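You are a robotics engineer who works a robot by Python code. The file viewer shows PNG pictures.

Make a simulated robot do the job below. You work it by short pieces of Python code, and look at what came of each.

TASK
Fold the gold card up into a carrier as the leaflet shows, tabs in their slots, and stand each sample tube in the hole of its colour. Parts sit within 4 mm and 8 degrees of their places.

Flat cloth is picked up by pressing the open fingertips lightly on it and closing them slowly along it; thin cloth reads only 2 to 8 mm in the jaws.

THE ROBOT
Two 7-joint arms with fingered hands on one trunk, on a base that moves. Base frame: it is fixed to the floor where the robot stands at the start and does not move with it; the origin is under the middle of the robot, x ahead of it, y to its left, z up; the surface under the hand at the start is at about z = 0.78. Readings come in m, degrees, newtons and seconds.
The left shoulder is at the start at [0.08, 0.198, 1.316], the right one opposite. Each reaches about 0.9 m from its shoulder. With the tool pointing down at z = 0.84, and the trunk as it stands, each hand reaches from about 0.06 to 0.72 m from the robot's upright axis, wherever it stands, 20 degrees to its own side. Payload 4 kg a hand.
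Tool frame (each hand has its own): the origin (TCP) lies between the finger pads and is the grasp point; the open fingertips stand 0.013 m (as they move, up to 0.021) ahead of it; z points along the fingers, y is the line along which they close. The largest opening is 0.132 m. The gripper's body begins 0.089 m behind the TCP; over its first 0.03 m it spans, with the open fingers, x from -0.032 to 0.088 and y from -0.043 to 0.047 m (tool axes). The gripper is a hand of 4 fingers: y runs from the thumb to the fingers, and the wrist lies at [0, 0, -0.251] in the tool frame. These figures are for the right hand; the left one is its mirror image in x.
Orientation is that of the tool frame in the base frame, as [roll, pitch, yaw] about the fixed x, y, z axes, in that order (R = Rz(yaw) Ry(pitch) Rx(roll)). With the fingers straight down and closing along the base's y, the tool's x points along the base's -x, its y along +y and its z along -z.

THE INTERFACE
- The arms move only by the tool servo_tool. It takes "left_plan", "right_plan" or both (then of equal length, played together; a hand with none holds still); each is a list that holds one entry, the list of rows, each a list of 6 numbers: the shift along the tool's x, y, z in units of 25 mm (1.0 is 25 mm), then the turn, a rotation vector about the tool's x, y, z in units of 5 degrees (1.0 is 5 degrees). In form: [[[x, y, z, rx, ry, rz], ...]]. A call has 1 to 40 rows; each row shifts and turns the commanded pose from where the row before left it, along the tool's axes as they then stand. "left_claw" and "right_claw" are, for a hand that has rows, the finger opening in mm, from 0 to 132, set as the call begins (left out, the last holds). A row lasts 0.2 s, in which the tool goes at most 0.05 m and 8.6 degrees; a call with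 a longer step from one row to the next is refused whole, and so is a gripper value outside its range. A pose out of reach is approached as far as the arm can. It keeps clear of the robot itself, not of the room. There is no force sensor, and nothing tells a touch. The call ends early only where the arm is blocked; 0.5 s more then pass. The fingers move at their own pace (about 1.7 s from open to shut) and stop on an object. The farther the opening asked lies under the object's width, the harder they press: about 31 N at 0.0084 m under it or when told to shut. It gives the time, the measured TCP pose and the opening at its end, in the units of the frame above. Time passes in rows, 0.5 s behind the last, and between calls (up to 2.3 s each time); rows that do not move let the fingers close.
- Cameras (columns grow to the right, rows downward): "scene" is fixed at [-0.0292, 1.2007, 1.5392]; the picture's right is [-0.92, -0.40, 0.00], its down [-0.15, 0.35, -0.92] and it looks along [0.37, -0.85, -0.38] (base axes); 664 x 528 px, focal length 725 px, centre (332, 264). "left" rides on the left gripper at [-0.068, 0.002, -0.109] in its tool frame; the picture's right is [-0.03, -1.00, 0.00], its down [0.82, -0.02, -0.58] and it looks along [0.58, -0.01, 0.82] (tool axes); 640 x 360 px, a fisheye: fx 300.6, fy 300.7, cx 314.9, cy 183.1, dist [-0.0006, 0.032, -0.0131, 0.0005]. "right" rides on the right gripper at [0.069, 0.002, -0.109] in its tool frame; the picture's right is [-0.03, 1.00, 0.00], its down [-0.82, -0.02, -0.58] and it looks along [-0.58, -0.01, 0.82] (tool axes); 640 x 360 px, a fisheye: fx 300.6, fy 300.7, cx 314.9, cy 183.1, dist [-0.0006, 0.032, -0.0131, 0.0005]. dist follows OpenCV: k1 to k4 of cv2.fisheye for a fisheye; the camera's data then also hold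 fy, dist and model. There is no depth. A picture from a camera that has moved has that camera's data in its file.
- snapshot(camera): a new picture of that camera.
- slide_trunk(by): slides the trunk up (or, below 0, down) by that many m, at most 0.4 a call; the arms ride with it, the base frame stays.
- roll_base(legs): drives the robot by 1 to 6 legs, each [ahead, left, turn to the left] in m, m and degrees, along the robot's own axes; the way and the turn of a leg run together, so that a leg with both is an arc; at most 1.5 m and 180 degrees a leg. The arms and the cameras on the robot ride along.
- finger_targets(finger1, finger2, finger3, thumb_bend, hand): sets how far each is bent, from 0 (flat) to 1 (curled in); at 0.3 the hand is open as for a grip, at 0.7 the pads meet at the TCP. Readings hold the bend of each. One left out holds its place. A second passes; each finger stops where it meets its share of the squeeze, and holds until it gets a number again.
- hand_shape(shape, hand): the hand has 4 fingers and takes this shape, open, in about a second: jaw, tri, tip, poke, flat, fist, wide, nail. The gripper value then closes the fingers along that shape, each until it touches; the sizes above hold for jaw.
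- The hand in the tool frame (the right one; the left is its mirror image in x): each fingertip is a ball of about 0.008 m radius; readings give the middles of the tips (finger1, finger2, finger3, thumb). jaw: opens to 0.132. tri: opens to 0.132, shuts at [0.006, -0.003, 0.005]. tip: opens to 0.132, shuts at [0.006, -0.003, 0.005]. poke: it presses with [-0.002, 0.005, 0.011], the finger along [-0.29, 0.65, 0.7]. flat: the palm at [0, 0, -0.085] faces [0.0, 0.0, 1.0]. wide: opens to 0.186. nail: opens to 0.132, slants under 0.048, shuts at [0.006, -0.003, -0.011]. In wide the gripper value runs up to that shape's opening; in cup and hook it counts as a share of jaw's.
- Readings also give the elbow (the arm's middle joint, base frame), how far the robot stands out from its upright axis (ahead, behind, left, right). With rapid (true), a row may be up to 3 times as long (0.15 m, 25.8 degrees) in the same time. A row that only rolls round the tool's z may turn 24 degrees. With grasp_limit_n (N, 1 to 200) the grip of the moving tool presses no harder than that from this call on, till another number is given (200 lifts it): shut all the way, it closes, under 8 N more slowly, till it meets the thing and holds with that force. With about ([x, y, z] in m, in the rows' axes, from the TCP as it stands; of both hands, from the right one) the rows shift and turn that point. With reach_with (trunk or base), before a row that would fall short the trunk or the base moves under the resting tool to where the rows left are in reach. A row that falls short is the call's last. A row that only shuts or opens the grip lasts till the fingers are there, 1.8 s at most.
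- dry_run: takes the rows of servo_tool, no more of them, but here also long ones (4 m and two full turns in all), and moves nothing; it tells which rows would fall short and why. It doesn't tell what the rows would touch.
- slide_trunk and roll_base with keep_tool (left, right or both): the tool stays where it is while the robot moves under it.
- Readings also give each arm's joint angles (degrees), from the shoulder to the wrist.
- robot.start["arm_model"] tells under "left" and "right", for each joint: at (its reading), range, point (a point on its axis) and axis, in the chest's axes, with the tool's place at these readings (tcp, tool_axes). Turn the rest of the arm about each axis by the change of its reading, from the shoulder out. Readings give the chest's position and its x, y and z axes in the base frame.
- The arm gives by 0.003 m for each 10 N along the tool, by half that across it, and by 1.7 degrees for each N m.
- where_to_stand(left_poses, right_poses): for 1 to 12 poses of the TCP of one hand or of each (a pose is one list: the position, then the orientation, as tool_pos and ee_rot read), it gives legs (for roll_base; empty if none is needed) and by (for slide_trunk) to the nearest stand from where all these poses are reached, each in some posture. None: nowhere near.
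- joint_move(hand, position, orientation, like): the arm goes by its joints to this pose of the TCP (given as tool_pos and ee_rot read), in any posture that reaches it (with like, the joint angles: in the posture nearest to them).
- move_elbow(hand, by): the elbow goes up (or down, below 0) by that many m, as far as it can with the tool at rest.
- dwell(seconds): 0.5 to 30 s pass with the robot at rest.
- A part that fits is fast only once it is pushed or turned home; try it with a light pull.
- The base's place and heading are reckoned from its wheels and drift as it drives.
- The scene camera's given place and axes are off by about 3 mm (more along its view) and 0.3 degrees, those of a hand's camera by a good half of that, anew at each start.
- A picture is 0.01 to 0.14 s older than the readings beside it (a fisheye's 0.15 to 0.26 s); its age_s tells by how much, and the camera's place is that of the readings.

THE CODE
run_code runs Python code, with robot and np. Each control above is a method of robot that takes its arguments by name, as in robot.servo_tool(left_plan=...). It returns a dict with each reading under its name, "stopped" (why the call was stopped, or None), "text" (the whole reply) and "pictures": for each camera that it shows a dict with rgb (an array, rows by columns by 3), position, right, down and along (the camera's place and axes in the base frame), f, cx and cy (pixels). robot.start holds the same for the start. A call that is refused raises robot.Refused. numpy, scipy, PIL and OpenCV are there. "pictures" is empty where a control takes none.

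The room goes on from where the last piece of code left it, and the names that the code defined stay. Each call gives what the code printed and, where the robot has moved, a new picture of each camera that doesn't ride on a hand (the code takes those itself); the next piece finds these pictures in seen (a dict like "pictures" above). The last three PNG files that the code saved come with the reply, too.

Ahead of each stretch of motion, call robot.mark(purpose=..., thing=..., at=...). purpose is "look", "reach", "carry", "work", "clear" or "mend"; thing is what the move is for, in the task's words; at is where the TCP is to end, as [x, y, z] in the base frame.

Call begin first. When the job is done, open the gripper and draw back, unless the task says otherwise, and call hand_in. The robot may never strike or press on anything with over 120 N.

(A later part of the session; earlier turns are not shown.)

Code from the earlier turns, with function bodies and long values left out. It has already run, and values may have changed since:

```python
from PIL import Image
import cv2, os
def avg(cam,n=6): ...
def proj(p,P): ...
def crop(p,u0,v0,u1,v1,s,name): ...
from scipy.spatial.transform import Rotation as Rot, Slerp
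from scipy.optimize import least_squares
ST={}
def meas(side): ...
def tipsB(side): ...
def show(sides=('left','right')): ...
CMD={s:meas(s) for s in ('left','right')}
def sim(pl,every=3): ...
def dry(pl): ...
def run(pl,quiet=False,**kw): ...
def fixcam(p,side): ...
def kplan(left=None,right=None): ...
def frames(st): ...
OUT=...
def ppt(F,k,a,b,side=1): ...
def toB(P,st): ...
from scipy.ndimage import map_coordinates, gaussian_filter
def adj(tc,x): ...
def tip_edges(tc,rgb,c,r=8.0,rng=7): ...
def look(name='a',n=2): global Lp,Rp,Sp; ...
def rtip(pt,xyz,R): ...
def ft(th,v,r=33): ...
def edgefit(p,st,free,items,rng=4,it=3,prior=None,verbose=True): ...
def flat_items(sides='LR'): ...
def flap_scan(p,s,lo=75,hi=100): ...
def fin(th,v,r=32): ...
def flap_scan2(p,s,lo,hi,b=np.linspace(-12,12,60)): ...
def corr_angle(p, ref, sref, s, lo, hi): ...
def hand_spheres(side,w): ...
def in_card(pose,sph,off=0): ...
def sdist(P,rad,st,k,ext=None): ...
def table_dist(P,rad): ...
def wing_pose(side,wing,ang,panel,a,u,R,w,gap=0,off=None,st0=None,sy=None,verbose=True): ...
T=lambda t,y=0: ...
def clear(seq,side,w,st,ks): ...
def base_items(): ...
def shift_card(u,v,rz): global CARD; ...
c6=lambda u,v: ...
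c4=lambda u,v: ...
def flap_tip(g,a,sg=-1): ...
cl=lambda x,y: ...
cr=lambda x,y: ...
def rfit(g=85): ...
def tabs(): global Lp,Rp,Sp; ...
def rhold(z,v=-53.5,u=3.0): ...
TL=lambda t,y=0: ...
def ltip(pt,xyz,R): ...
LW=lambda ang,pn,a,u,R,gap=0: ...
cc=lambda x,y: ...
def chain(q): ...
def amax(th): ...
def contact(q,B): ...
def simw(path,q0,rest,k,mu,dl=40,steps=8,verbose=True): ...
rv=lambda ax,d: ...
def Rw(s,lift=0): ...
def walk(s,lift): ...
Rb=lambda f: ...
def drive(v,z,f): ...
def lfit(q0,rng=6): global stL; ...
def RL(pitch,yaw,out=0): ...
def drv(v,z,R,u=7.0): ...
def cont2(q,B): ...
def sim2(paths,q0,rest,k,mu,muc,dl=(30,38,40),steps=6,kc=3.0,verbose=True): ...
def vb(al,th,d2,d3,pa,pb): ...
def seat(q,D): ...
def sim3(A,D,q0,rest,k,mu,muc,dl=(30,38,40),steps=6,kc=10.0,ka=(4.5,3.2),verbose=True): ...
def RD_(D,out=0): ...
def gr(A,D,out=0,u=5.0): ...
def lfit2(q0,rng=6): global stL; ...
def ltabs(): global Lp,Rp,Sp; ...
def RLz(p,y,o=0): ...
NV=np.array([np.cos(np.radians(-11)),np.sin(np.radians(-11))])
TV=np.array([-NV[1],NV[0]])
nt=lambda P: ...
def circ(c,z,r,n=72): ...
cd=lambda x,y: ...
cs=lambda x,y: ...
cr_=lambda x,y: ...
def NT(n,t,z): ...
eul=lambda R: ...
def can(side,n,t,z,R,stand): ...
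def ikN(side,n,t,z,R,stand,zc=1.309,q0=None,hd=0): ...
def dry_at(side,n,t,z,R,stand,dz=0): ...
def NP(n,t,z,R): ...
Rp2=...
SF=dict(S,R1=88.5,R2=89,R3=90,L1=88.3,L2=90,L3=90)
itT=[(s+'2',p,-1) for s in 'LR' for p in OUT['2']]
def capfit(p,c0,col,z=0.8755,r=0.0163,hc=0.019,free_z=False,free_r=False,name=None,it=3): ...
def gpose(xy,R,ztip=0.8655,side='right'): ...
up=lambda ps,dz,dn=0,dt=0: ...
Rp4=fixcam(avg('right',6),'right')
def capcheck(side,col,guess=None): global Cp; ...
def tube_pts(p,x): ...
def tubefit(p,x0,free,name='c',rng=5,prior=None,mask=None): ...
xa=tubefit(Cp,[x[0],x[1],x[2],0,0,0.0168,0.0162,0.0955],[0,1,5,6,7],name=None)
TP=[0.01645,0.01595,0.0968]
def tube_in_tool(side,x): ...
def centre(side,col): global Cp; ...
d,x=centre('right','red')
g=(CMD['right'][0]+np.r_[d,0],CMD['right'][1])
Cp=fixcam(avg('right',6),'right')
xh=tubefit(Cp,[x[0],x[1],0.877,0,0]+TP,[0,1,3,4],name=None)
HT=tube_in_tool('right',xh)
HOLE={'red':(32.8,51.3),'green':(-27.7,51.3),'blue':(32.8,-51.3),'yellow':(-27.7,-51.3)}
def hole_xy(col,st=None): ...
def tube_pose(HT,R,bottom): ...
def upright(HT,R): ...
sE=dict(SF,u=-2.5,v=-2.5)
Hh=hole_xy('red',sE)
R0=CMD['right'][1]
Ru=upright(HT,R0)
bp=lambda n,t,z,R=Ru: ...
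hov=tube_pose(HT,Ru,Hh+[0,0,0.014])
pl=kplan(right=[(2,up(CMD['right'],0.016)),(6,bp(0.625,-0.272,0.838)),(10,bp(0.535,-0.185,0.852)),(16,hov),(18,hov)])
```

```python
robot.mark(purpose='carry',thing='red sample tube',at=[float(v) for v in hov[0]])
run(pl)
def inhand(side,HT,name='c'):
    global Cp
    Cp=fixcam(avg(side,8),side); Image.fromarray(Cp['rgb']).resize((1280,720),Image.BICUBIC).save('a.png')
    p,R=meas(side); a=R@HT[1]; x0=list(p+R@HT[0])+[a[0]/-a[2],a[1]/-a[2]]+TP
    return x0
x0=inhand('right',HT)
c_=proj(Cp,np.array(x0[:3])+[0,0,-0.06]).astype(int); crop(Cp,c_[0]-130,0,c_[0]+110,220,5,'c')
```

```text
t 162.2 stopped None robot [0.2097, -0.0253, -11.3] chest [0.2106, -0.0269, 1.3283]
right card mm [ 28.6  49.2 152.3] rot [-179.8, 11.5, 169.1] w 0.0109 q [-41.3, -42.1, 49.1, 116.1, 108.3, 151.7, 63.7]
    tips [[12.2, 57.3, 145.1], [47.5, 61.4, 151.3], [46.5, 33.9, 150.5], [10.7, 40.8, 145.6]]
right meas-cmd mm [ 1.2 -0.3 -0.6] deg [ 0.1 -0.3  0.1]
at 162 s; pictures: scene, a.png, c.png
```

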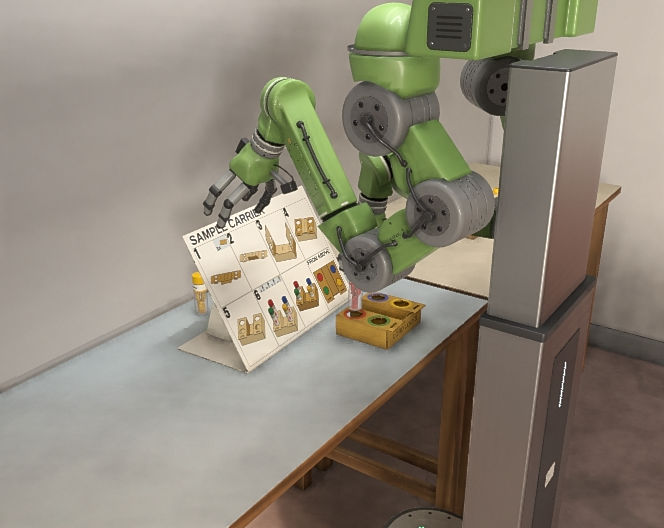

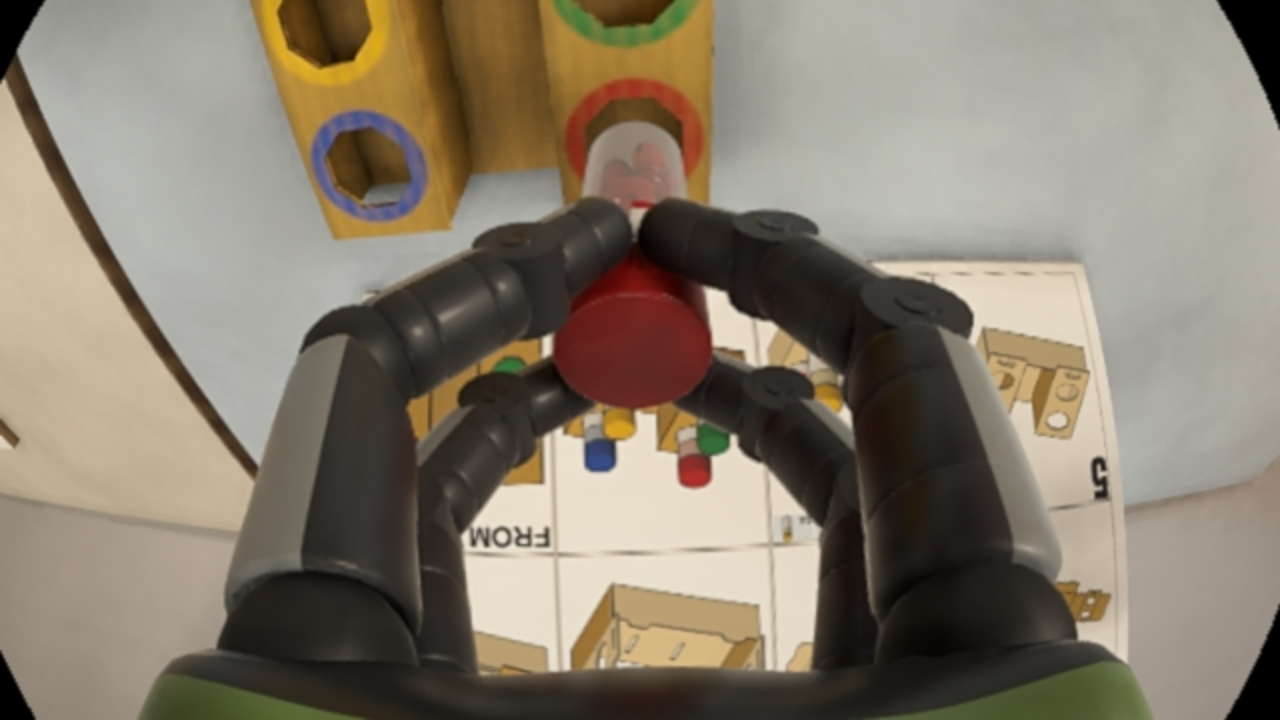

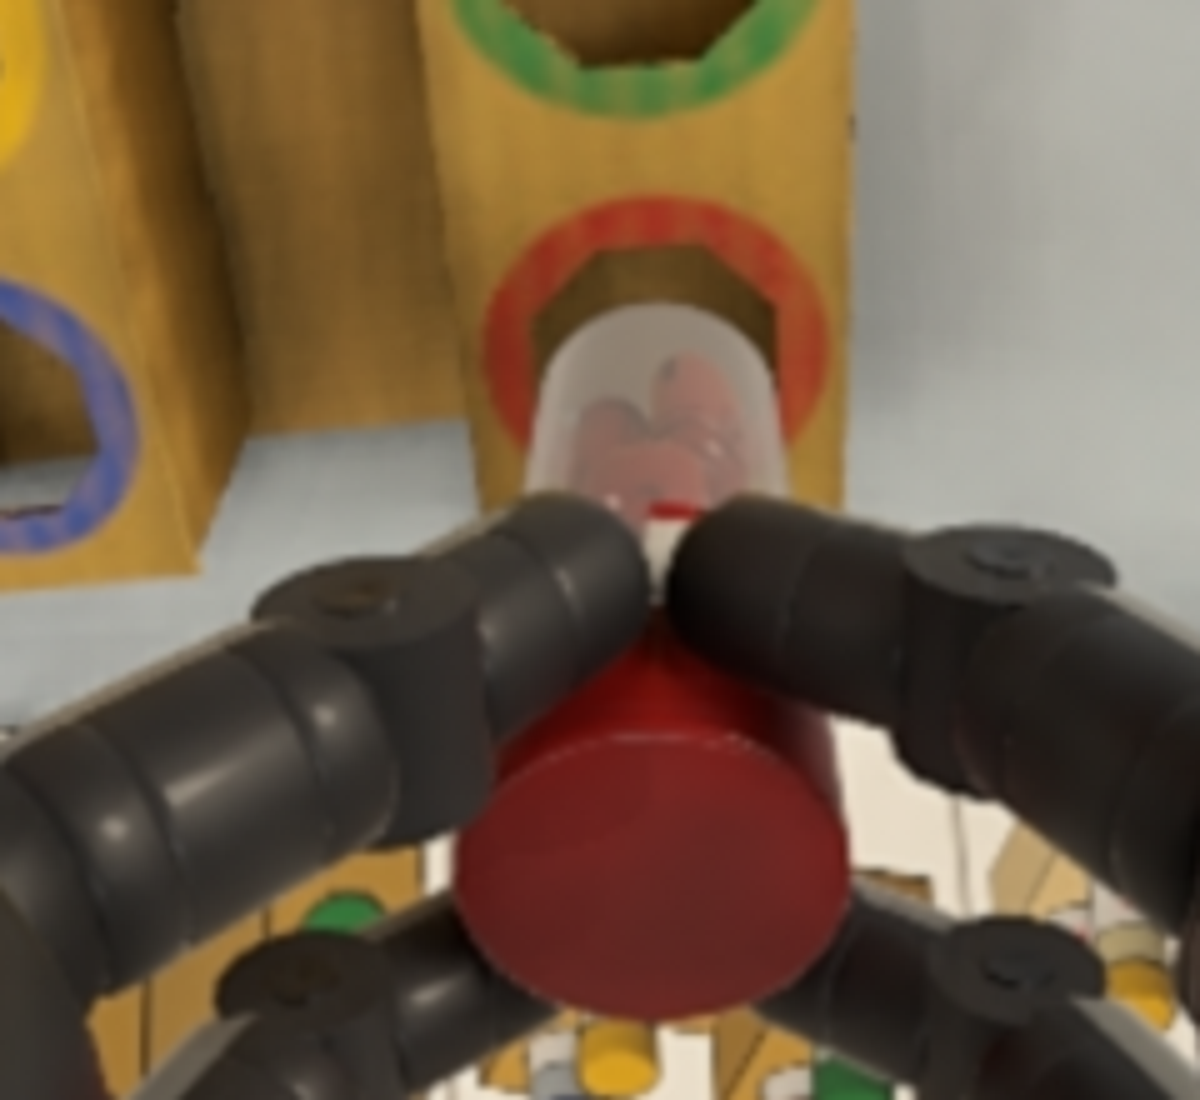

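```python
def tubefit2(p,x0,name='c',rng=7,free=(0,1,2,3,4),bg=None):
    """as tubefit, for a held tube before a gold or dark background: the clear body is paler (bluer) than what is behind"""
    im=gaussian_filter(p['rgb'].astype(float),(0.4,0.4,0)); x=np.array(x0,float); sc=np.array([1e-3]*3+[0.01]*2+[1e-3]*3); free=list(free)
    for k in range(5):
        P,Po_,kind=tube_pts(p,x); U=proj(p,P); N=proj(p,Po_)-U; Tn=np.zeros_like(U)
        for i in range(len(U)):
            js=[j for j in (i-1,i+1) if 0<=j<len(U) and kind[j]==kind[i] and np.linalg.norm(P[j]-P[i])<0.006]; Tn[i]=U[max(js+[i])]-U[min(js+[i])]
        N2=np.stack([-Tn[:,1],Tn[:,0]],1); N2/=np.linalg.norm(N2,axis=1,keepdims=True)+1e-9; N=N2*np.sign((N2*N).sum(1))[:,None]
        ts=np.arange(-rng,rng+.01,0.2) if k<2 else np.arange(-2,2.01,0.1); Q=U[:,None]+N[:,None]*ts[None,:,None]
        v=np.stack([map_coordinates(im[...,c_],[Q[...,1],Q[...,0]],order=1,mode='nearest') for c_ in range(3)],-1); dv=np.gradient(v,axis=1)/(ts[1]-ts[0])
        m=np.where((kind<2)[:,None],np.linalg.norm(dv,axis=2),-dv[...,2]); i=m.argmax(1)
        fing=(np.ptp(v,axis=2)<14)&(v.max(2)<80); fing=np.where((kind<2)[:,None],fing&(ts<-0.5),fing)
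        ok=(m.max(1)>5)&(i>0)&(i<len(ts)-1)&~fing.any(1)&(kind!=1); Q=Q[np.arange(len(U)),i]
        def f(y):
            x2=x.copy(); x2[free]=y; return ((proj(p,tube_pts(p,x2)[0])-Q)*N).sum(1)[ok]
        so_=least_squares(f,x[free],loss='cauchy',f_scale=0.4,x_scale=sc[free]); x[free]=so_.x
    ax=np.array([x[3],x[4],-1.]); ax/=np.linalg.norm(ax); bot=x[:3]+ax*x[7]
    print('top',np.round(x[:3]*1000,1),'bottom',np.round(bot*1000,1),'tilt deg',np.round(np.degrees(x[3:5]),1),'n',[int(ok[kind==j].sum()) for j in range(4)],'med %.2f'%np.median(np.abs(so_.fun)))
    if name:
        U=proj(p,tube_pts(p,x)[0]); c_=((U.max(0)+U.min(0))/2).astype(int); b=(c_[0]-70,c_[1]-105,c_[0]+70,c_[1]+85); I=np.array(Image.fromarray(p['rgb']).crop(b).resize((840,1140),Image.BICUBIC))
        px=lambda u_:np.round(((u_+0.5-np.array(b[:2]))*6-0.5)).astype(np.int32)
        for u_,o_ in zip(U,ok): cv2.circle(I,tuple(int(t) for t in px(u_)),2,(0,255,255) if o_ else (0,0,255),-1)
        if bg is not None:
            for k_ in ('L2','R2'):
                for poly in OUT['2'][2:]:
                    poly=np.array(poly,float); cv2.polylines(I,[px(proj(p,toB(ppt(frames(bg),k_,poly[:,0],poly[:,1],-1),bg)))],False,(255,255,255),1,cv2.LINE_AA)
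        Image.fromarray(I).save(name+'.png')
    return x,bot
def holefit(p,st,free=('u','v','rz','z','L1'),rng=5,skip=()):
    """carrier pose from the holes' edges: the printed ring is much brighter than the inside"""
    im=gaussian_filter(p['rgb'].astype(float),(0.4,0.4,0)); s=dict(st); s.setdefault('z',0); s.setdefault('rz',0); segs=[]
    for k in ('L2','R2'):
        for poly in OUT['2'][2:]:
            poly=np.array(poly,float); cen=poly[:-1].mean(0)
            for i in range(8):
                mid=(poly[i]+poly[i+1])/2; out=(mid-cen)/np.linalg.norm(mid-cen)
                for t in (0.2,0.35,0.5,0.65,0.8): segs.append((k,poly[i]+(poly[i+1]-poly[i])*t,(poly[i+1]-poly[i])/14.4,out))
        for a in np.linspace(4,49,10): segs.append((k,np.array([a,64.5]),np.array([1.,0]),np.array([0,1.])))
    def pr(s,d=0,o=0):
        F=frames(s); return proj(p,toB(np.array([ppt(F,k,*(a+d*e+o*n_),-1) for k,a,e,n_ in segs]),s))
    for j in range(4):
        U=pr(s); T_=pr(s,0.5)-U; T_/=np.linalg.norm(T_,axis=1,keepdims=True); N=np.stack([-T_[:,1],T_[:,0]],1); N*=np.sign(((pr(s,0,0.5)-U)*N).sum(1))[:,None]
        ts=np.arange(-rng,rng+.01,0.2) if j==0 else np.arange(-1.6,1.61,0.1); Q=U[:,None]+N[:,None]*ts[None,:,None]
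        v=np.stack([map_coordinates(im[...,c_],[Q[...,1],Q[...,0]],order=1,mode='nearest') for c_ in range(3)],-1); m=np.linalg.norm(np.gradient(v,axis=1),axis=2)/(ts[1]-ts[0]); i=m.argmax(1)
        ok=(m.max(1)>12)&(i>0)&(i<len(ts)-1)&(U[:,0]>3)&(U[:,0]<637)&(U[:,1]>2)&(U[:,1]<357)&~((np.ptp(v,axis=2)<12)&(v.max(2)<80)).any(1)
        for poly in skip: ok&=np.array([cv2.pointPolygonTest(poly,(float(a),float(b)),True)<-3 for a,b in U])
        Q=Q[np.arange(len(U)),i]
        def f(x):
            s2=dict(s); s2.update(zip(free,x)); return np.r_[((pr(s2)-Q)*N).sum(1)[ok],(s2['L1']-st['L1'])/2,(s2['R1']-st['R1'])/2]
        so_=least_squares(f,[s[k] for k in free],loss='cauchy',f_scale=0.4); s.update(zip(free,[round(float(x),2) for x in so_.x]))
    print({k:s[k] for k in free},'n',ok.sum(),'med %.2f'%np.median(np.abs(so_.fun))); return s
def hull(p,x):
    return cv2.convexHull(proj(p,tube_pts(p,x)[0]).astype(np.float32))
x1,bot=tubefit2(Cp,x0,name=None)
sH=holefit(Cp,sE,skip=[hull(Cp,x1)])
x1,bot=tubefit2(Cp,x1,bg=sH,rng=3)
Hh=hole_xy('red',sH); print('hole',np.round(Hh*1000,1),'bottom - hole',np.round((bot-Hh)*1000,1))
HT=tube_in_tool('right',x1); print(np.round(HT[0]*1000,1),np.round(HT[1],3))
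Sp=avg('scene',8); crop(Sp,335,275,395,335,14,'s')
```

```text
top [ 488.6 -139.4  941.9] bottom [ 495.9 -139.5  845.4] tilt deg [ 4.4 -0.1] n [24, 0, 18, 20] med 0.19
{'u': -4.64, 'v': -2.57, 'rz': -0.17, 'z': -0.05, 'L1': 88.28} n 48 med 0.44
top [ 488.5 -139.3  941.9] bottom [ 495.9 -139.5  845.4] tilt deg [ 4.4 -0.1] n [24, 0, 18, 20] med 0.20
hole [ 488.3 -138.5  827.8] bottom - hole [ 7.5 -1.1 17.6]
[-1.9 -1.2 -9.4] [0.125 0.016 0.992]
at 162 s; pictures: c.png, s.png
```

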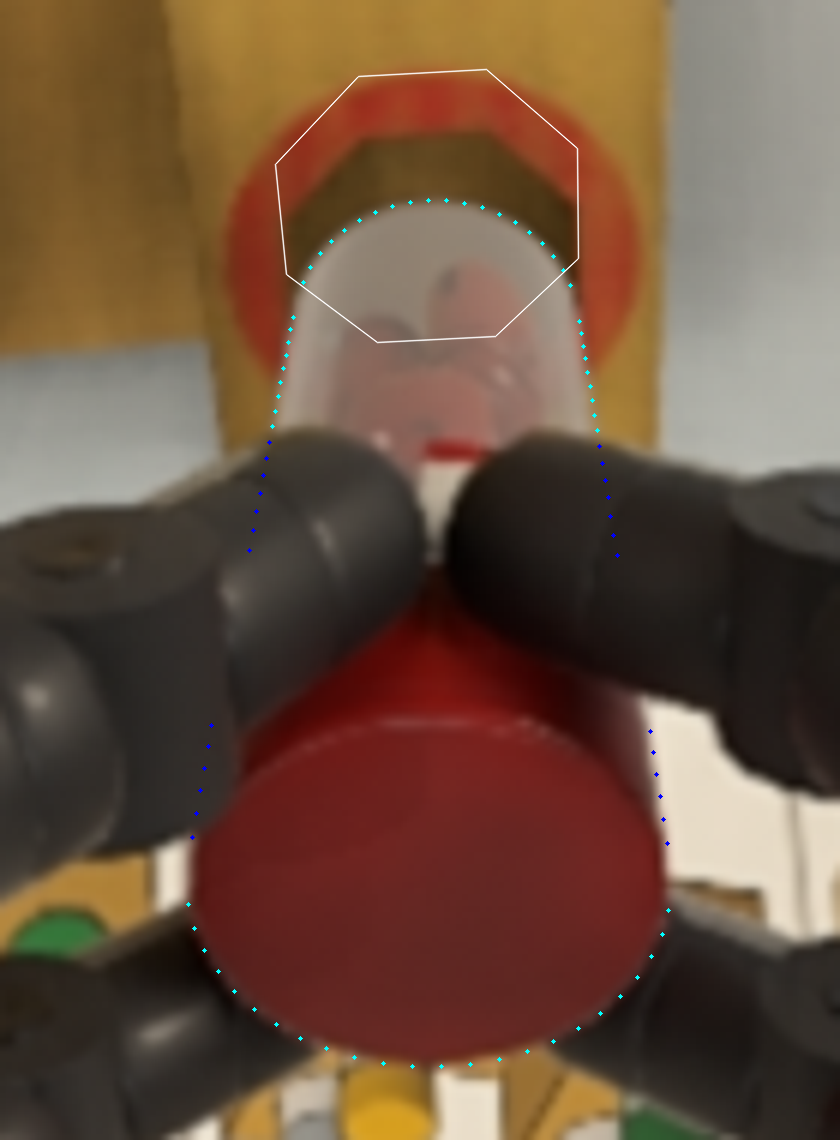

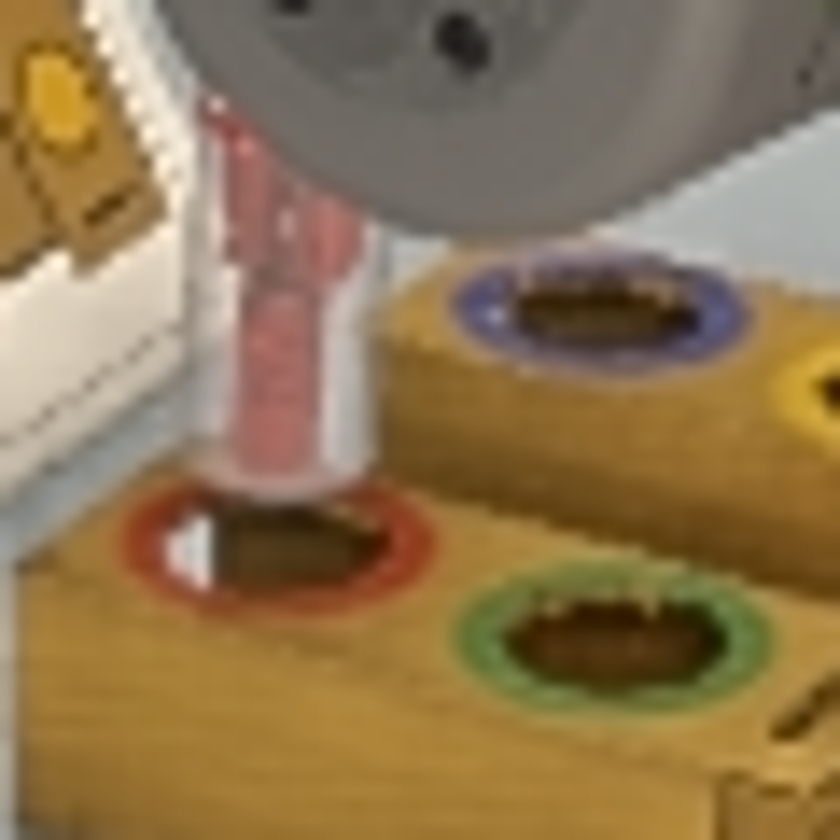

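```python
sH=holefit(Cp,dict(sE,u=2.5,v=-2.0),skip=[hull(Cp,x1)],rng=3)
x1,bot=tubefit2(Cp,x1,bg=sH,rng=3)
Hh=hole_xy('red',sH); print('hole',np.round(Hh*1000,1),'bottom - hole',np.round((bot-Hh)*1000,1))
sS=edgefit(Sp,dict(sH,u=8.5,v=3.5),free=['u','v'],items=itT,rng=2)
def scene_for(sH,sS):
    q=dict(Sp); q['position']=np.array(Sp['position'])-(toB([0,0,47],sS)-toB([0,0,47],sH)); return q
def draw_tube(p,x,box,s,name,st=None):
    I=np.array(Image.fromarray(p['rgb']).crop(box).resize(((box[2]-box[0])*s,(box[3]-box[1])*s),Image.BICUBIC)); px=lambda u_:np.round(((u_+0.5-np.array(box[:2]))*s-0.5)).astype(np.int32)
    for u_ in proj(p,tube_pts(p,x)[0]): cv2.circle(I,tuple(int(t) for t in px(u_)),2,(0,255,255),-1)
    if st:
        for k_ in ('L2','R2'):
            for poly in OUT['2'][2:]:
                poly=np.array(poly,float); cv2.polylines(I,[px(proj(p,toB(ppt(frames(st),k_,poly[:,0],poly[:,1],-1),st)))],False,(255,255,255),1,cv2.LINE_AA)
    Image.fromarray(I).save(name+'.png')
Sq=scene_for(sH,sS); draw_tube(Sq,x1,(335,275,395,335),14,'s',sH)
```

```text
{'u': 1.9, 'v': -1.51, 'rz': -0.01, 'z': 2.0, 'L1': 89.31} n 97 med 0.26
top [ 488.6 -139.4  941.9] bottom [ 495.9 -139.5  845.4] tilt deg [ 4.4 -0.1] n [24, 0, 18, 20] med 0.20
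hole [ 494.7 -139.2  829.4] bottom - hole [ 1.2 -0.3 16. ]
{'u': 6.22, 'v': 7.42} n 184 med px 0.47
at 162 s; pictures: c.png, s.png
```

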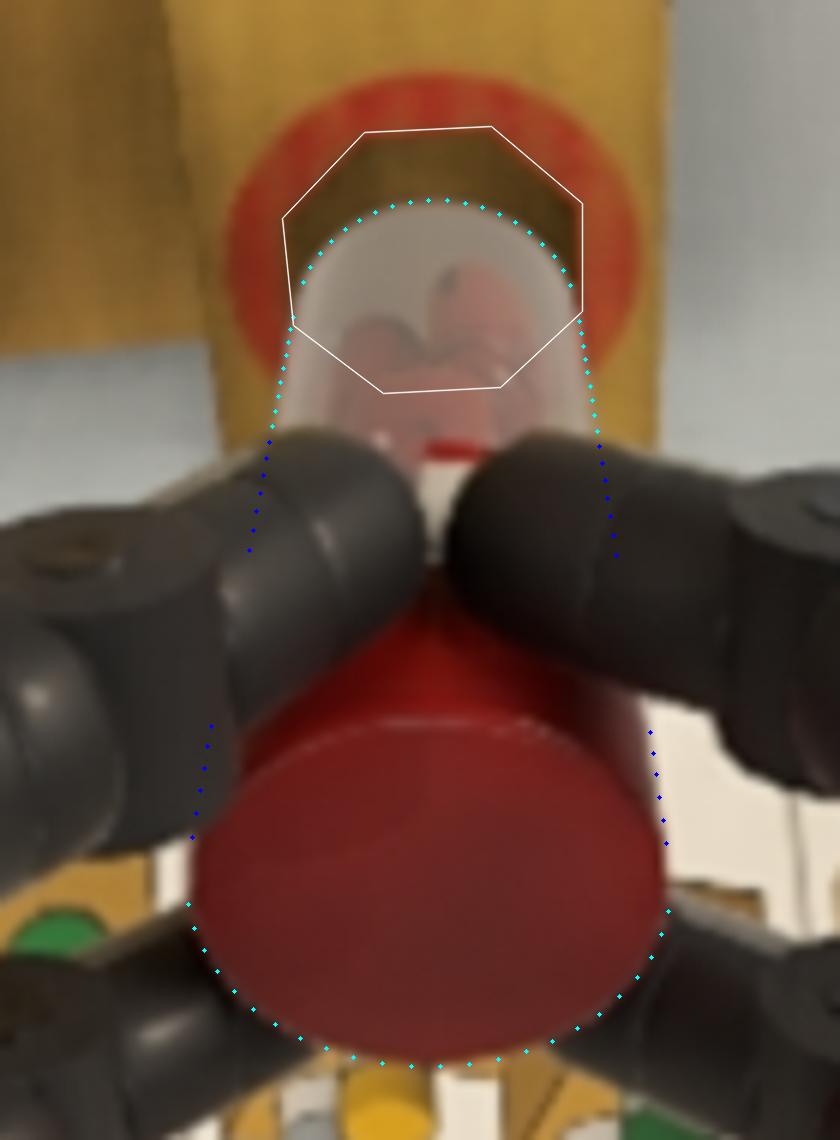

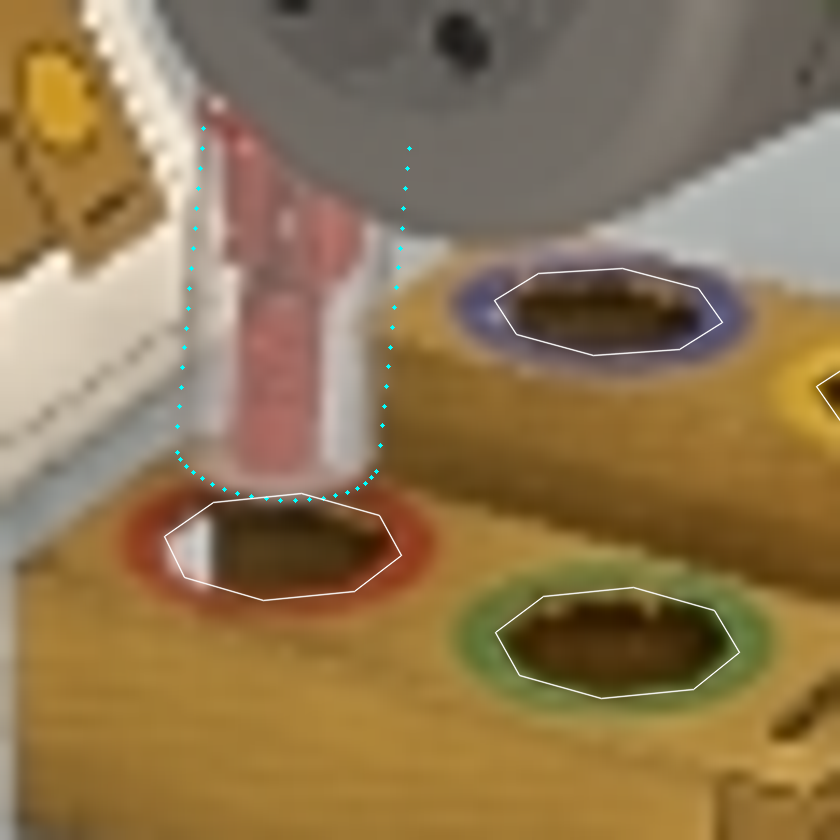

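```python
def aim(side,x1,target,frac=1.0):
    """commanded pose that stands the held tube upright with its foot at target, keeping the present offset between command and reading"""
    HT=tube_in_tool(side,x1); p,R=meas(side); Ru=Slerp([0,1],Rot.from_matrix([R,upright(HT,R)]))(frac).as_matrix(); pt,_=tube_pose(HT,Ru,target)
    return pt+(CMD[side][0]-p),Ru@R.T@CMD[side][1]
def check(side,col,x1=None,HT_=None):
    global sH,Sp
    x0=inhand(side,HT_); xx,bot=tubefit2(Cp,x0,name=None,rng=5)
    sH=holefit(Cp,sH,skip=[hull(Cp,xx)]+SKIP(Cp),rng=3); xx,bot=tubefit2(Cp,xx,bg=sH,rng=3)
    Hh=hole_xy(col,sH); d=(bot-Hh)*1000; print('foot - hole: n %.1f t %.1f z %.1f'%(d[:2]@NV,d[:2]@TV,d[2]))
    Sp=avg('scene',8); sS=edgefit(Sp,dict(sH,u=sH['u']+5,v=sH['v']+8),free=['u','v'],items=itT,rng=2); draw_tube(scene_for(sH,sS),xx,(330,255,420,335),11,'s',sH)
    return xx,Hh
SKIP=lambda p:[]
HT=tube_in_tool('right',x1)
tg=aim('right',x1,Hh+[0,0,0.003],0.85)
run(kplan(right=[(4,tg),(5,tg)]))
x1,Hh=check('right','red',HT_=HT)
```

```text
t 163.4 stopped None robot [0.2097, -0.0253, -11.3] chest [0.211, -0.0266, 1.3361]
right card mm [ 33.7  51.2 140.6] rot [-179.0, 7.8, 169.2] w 0.0109 q [-39.0, -41.4, 51.5, 109.3, 111.6, 150.5, 63.6]
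    tips [[16.8, 59.2, 134.4], [52.4, 63.3, 138.3], [51.4, 35.8, 137.9], [15.4, 42.7, 135.1]]
right meas-cmd mm [1.9 0.7 0.4] deg [-0.  -0.2  0. ]
top [ 494.7 -138.4  930.2] bottom [ 495.5 -138.6  833.4] tilt deg [ 0.5 -0.2] n [24, 0, 18, 20] med 0.21
{'u': 1.71, 'v': -0.84, 'rz': -0.11, 'z': 1.49, 'L1': 89.39} n 98 med 0.23
top [ 494.2 -138.2  930.4] bottom [ 495.5 -138.6  833.6] tilt deg [ 0.7 -0.3] n [22, 0, 18, 20] med 0.23
foot - hole: n 0.8 t 0.2 z 4.8
{'u': 6.85, 'v': 6.8} n 183 med px 0.51
at 163 s; pictures: scene, a.png, c.png, s.png
```

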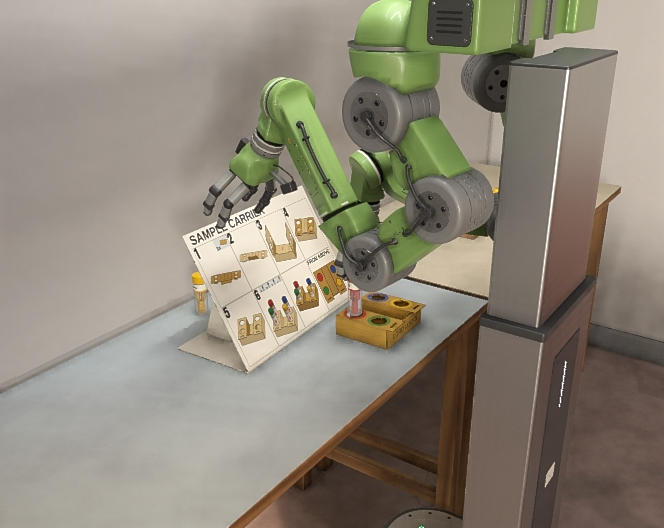

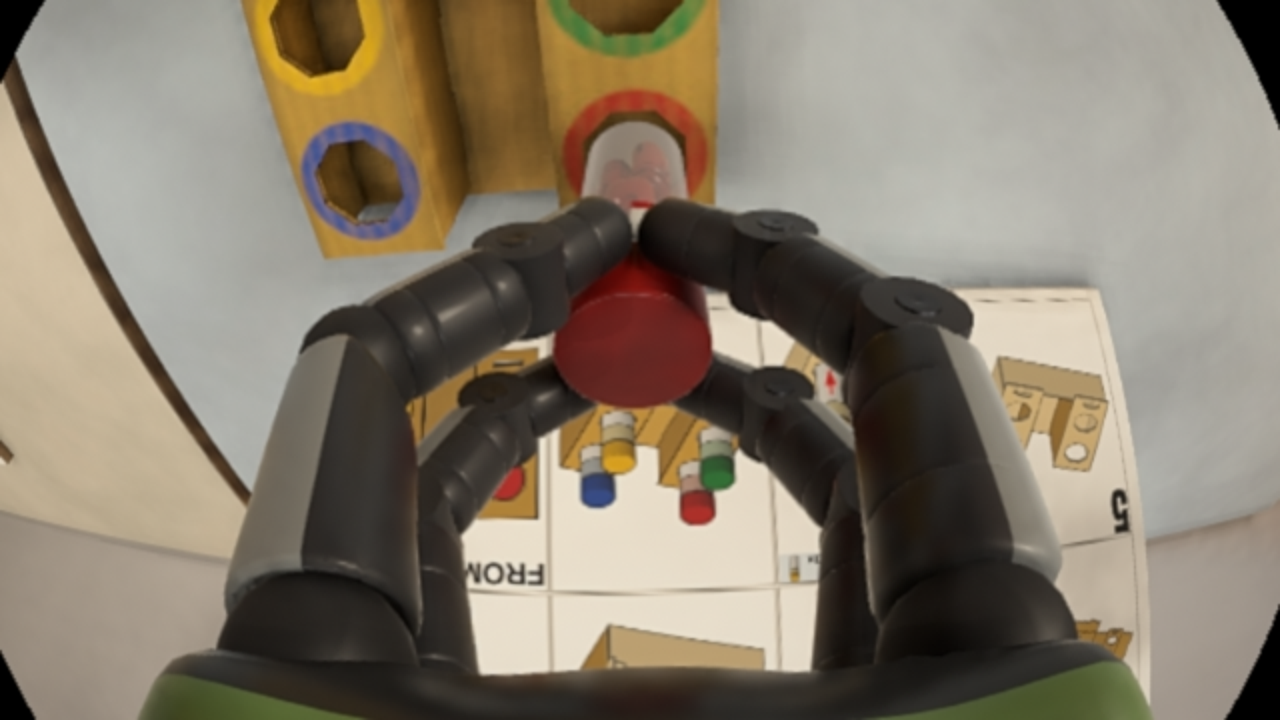

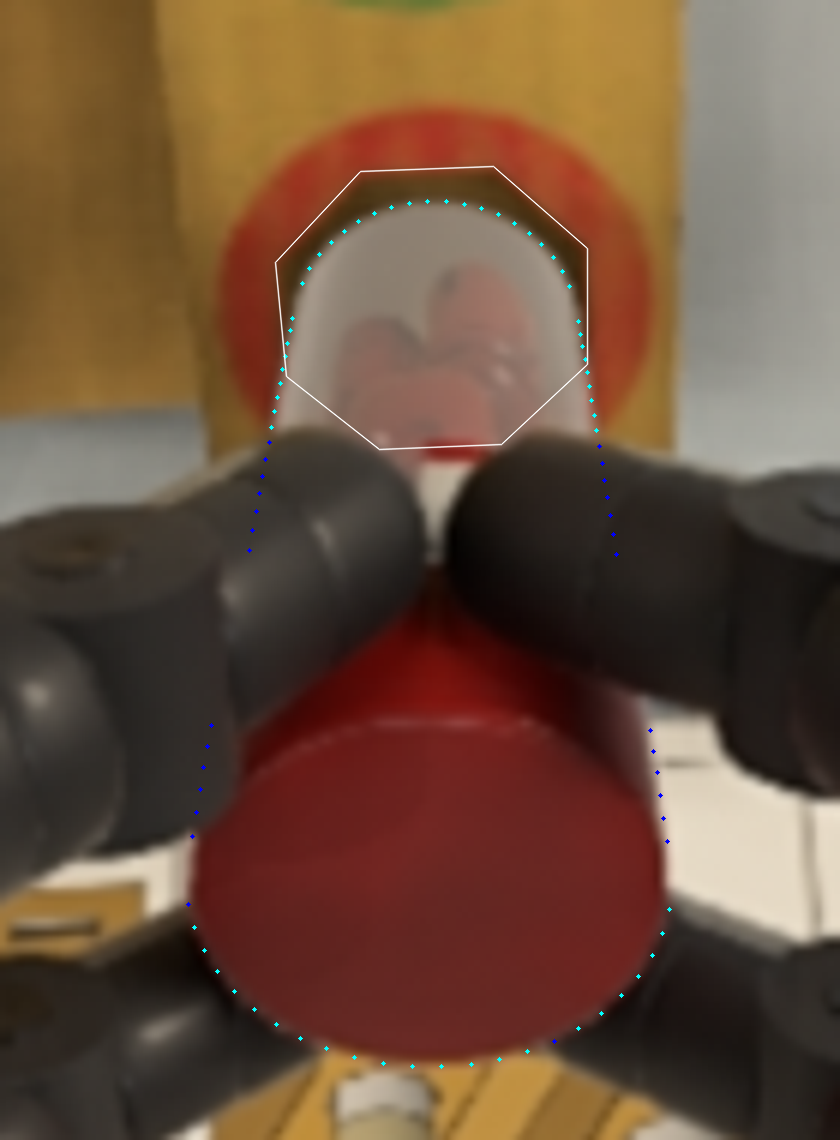

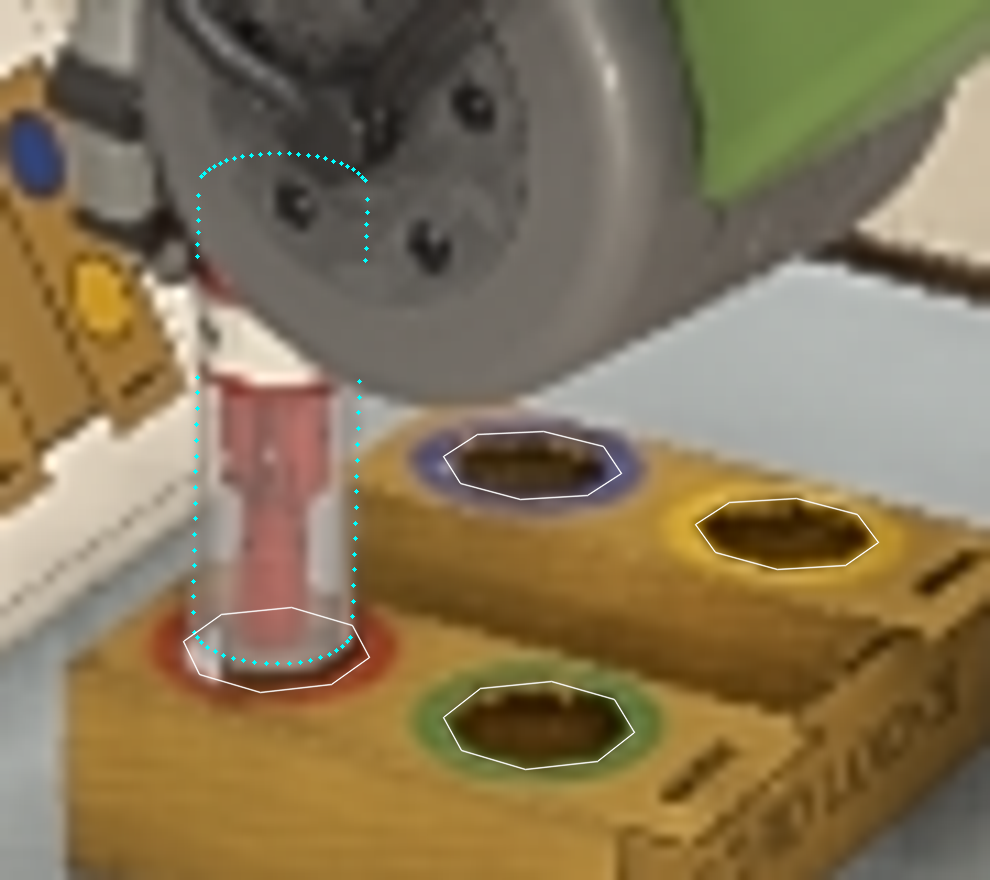

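```python
HT=tube_in_tool('right',x1)
t1=up(CMD['right'],-0.003,-0.001,-0.0002); t2=up(t1,-0.012)
run(kplan(right=[(1,t1),(4,t2),(5,t2)]))
x1,Hh=check('right','red',HT_=HT); print('slip in the hand',np.round((tube_in_tool('right',x1)[0]-HT[0])*1000,1))
```

```text
t 164.5 stopped None robot [0.2097, -0.0253, -11.3] chest [0.2111, -0.0267, 1.336]
right card mm [ 32.8  51.3 125.1] rot [-179.1, 7.9, 169.1] w 0.011 q [-39.1, -39.4, 46.4, 110.9, 114.6, 146.9, 66.8]
    tips [[16.0, 59.3, 118.9], [51.6, 63.4, 122.8], [50.5, 35.9, 122.4], [14.5, 42.8, 119.6]]
right meas-cmd mm [ 2.1  1.  -0.1] deg [ 0.1 -0.3 -0. ]
top [ 490.8 -137.5  916.6] bottom [ 495.3 -138.2  819.9] tilt deg [ 2.7 -0.4] n [23, 0, 18, 16] med 0.29
{'u': 1.75, 'v': -0.09, 'rz': -0.11, 'z': 0.39, 'L1': 89.31} n 87 med 0.23
top [ 490.8 -137.4  916.6] bottom [ 495.3 -138.2  819.9] tilt deg [ 2.7 -0.5] n [24, 0, 18, 16] med 0.26
foot - hole: n 0.5 t -0.3 z -7.9
{'u': 7.72, 'v': 4.69} n 182 med px 0.48
slip in the hand [ 2.5  0.  -2.1]
at 165 s; pictures: scene, a.png, c.png, s.png
```

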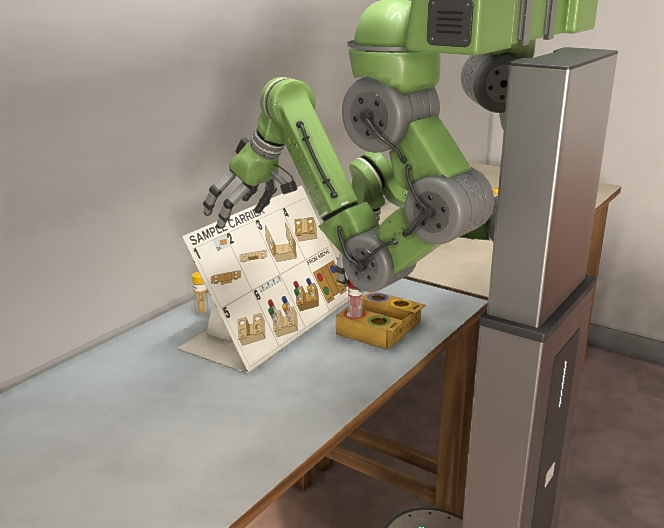

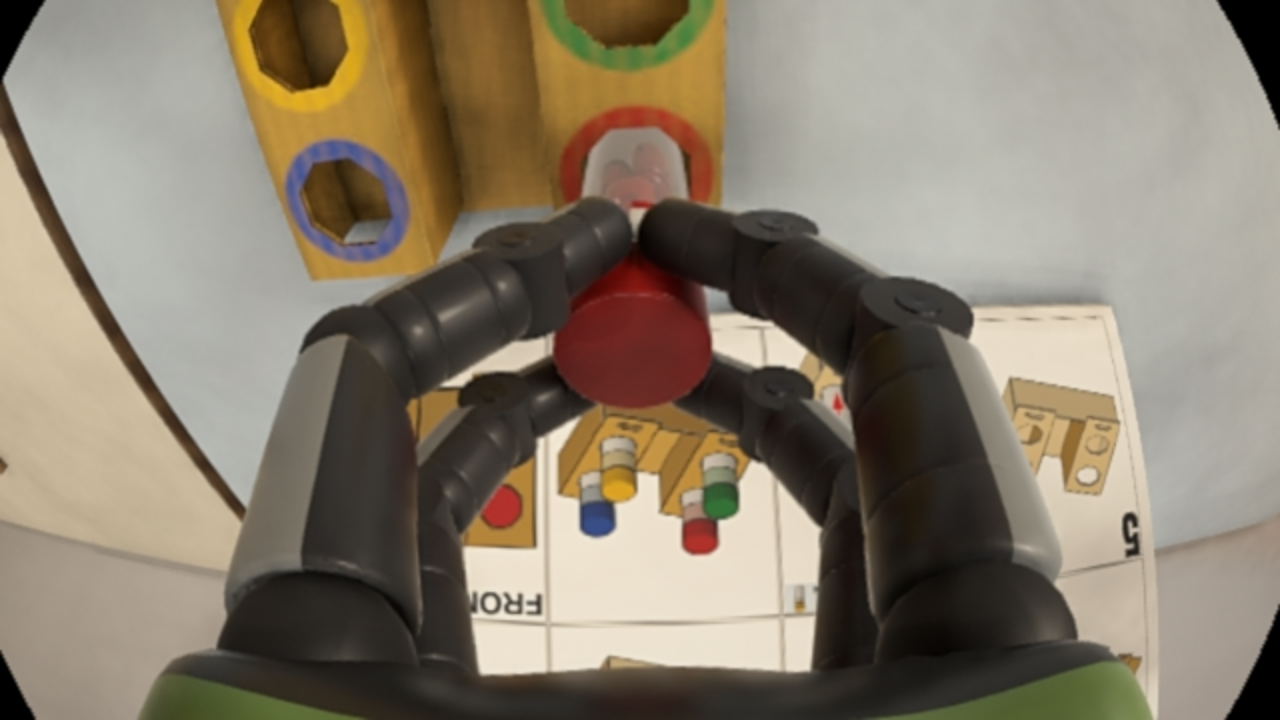

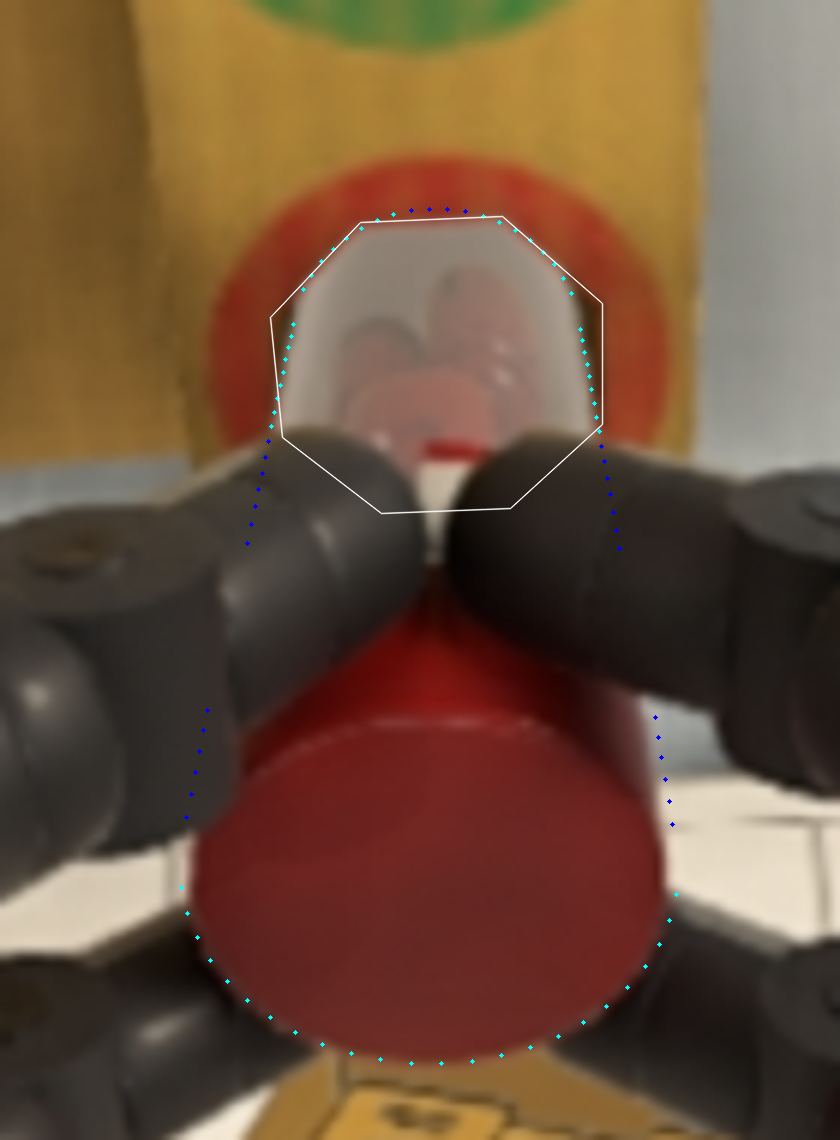

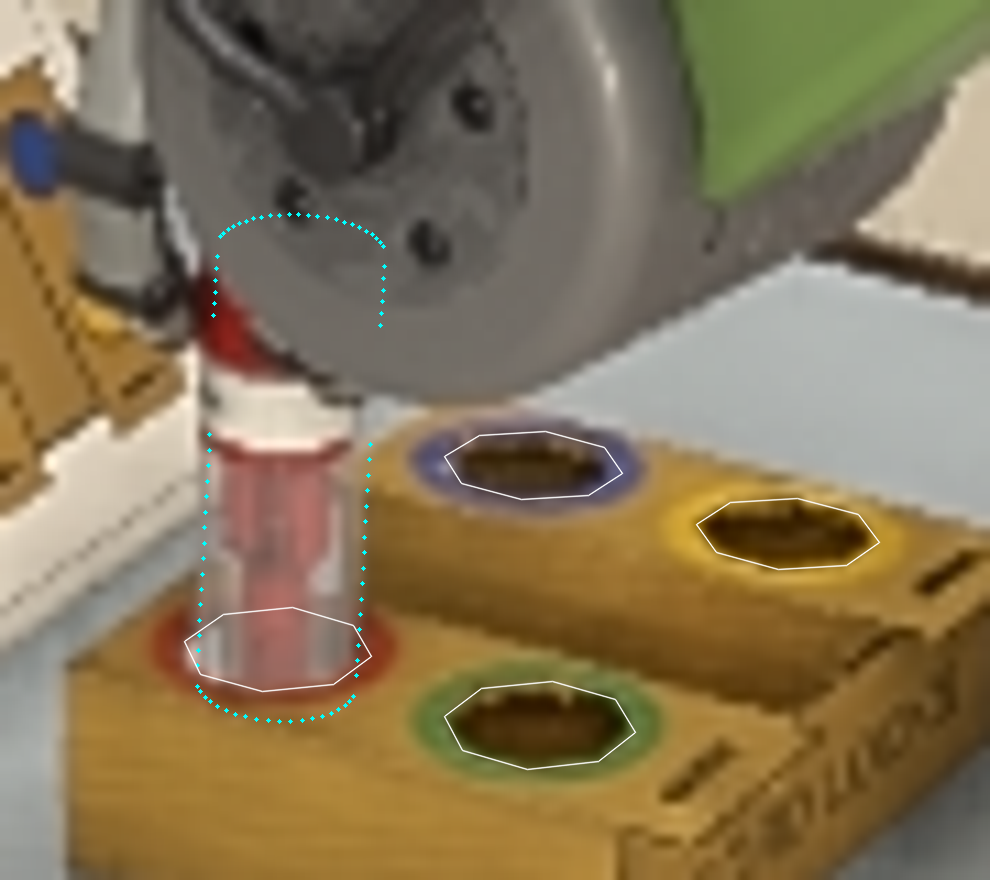

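```python
import inspect
show()
print(CMD)
print(sH, HOLE)
```

```text
t 164.5 stopped None robot [0.2097, -0.0253, -11.3] chest [0.2111, -0.0267, 1.336]
left card mm [170.2 274.8 331.5] rot [-179.9, -31.9, -11.2] w 0.0892 q [-5.6, -41.8, 76.4, 110.7, 115.0, 149.7, 31.9]
    tips [[156.3, 222.2, 317.3], [186.5, 221.8, 337.0], [189.1, 327.7, 336.4], [158.9, 328.2, 317.9]]
right card mm [ 32.8  51.3 125.1] rot [-179.1, 7.9, 169.1] w 0.011 q [-39.1, -39.4, 46.4, 110.9, 114.6, 146.9, 66.8]
    tips [[16.0, 59.3, 118.9], [51.6, 63.4, 122.8], [50.5, 35.9, 122.4], [14.5, 42.8, 119.6]]
{'left': (array([0.6667, 0.0614, 1.1093]), array([[ 0.8328, -0.1924,  0.519 ],
       [-0.1649, -0.9813, -0.0992],
       [ 0.5284, -0.003 , -0.849 ]])), 'right': (array([ 0.491 , -0.1375,  0.9052]), array([[-0.9735,  0.1903,  0.1266],
       [ 0.1864,  0.9816, -0.0419],
       [-0.1322, -0.0172, -0.9911]]))}
{'F': 90.5, 'L1': 89.31, 'L2': 90, 'L3': 90, 'R1': 88.5, 'R2': 89, 'R3': 90, 'u': 1.75, 'v': -0.09, 'z': 0.39, 'rz': -0.11} {'red': (32.8, 51.3), 'green': (-27.7, 51.3), 'blue': (32.8, -51.3), 'yellow': (-27.7, -51.3)}
at 165 s; pictures: none, as the robot has not moved
```

```python
print(TP, HT)
p=avg('right',6); Image.fromarray(p['rgb']).resize((1280,720),Image.BICUBIC).save('a.png')
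ps=avg('scene',6); Image.fromarray(ps['rgb']).resize((1328,1056),Image.BICUBIC).save('b.png')
```

```text
[0.01645, 0.01595, 0.0968] (array([-0.0018, -0.0012, -0.0096]), array([0.1224, 0.0152, 0.9924]))
at 165 s; pictures: a.png, b.png
```

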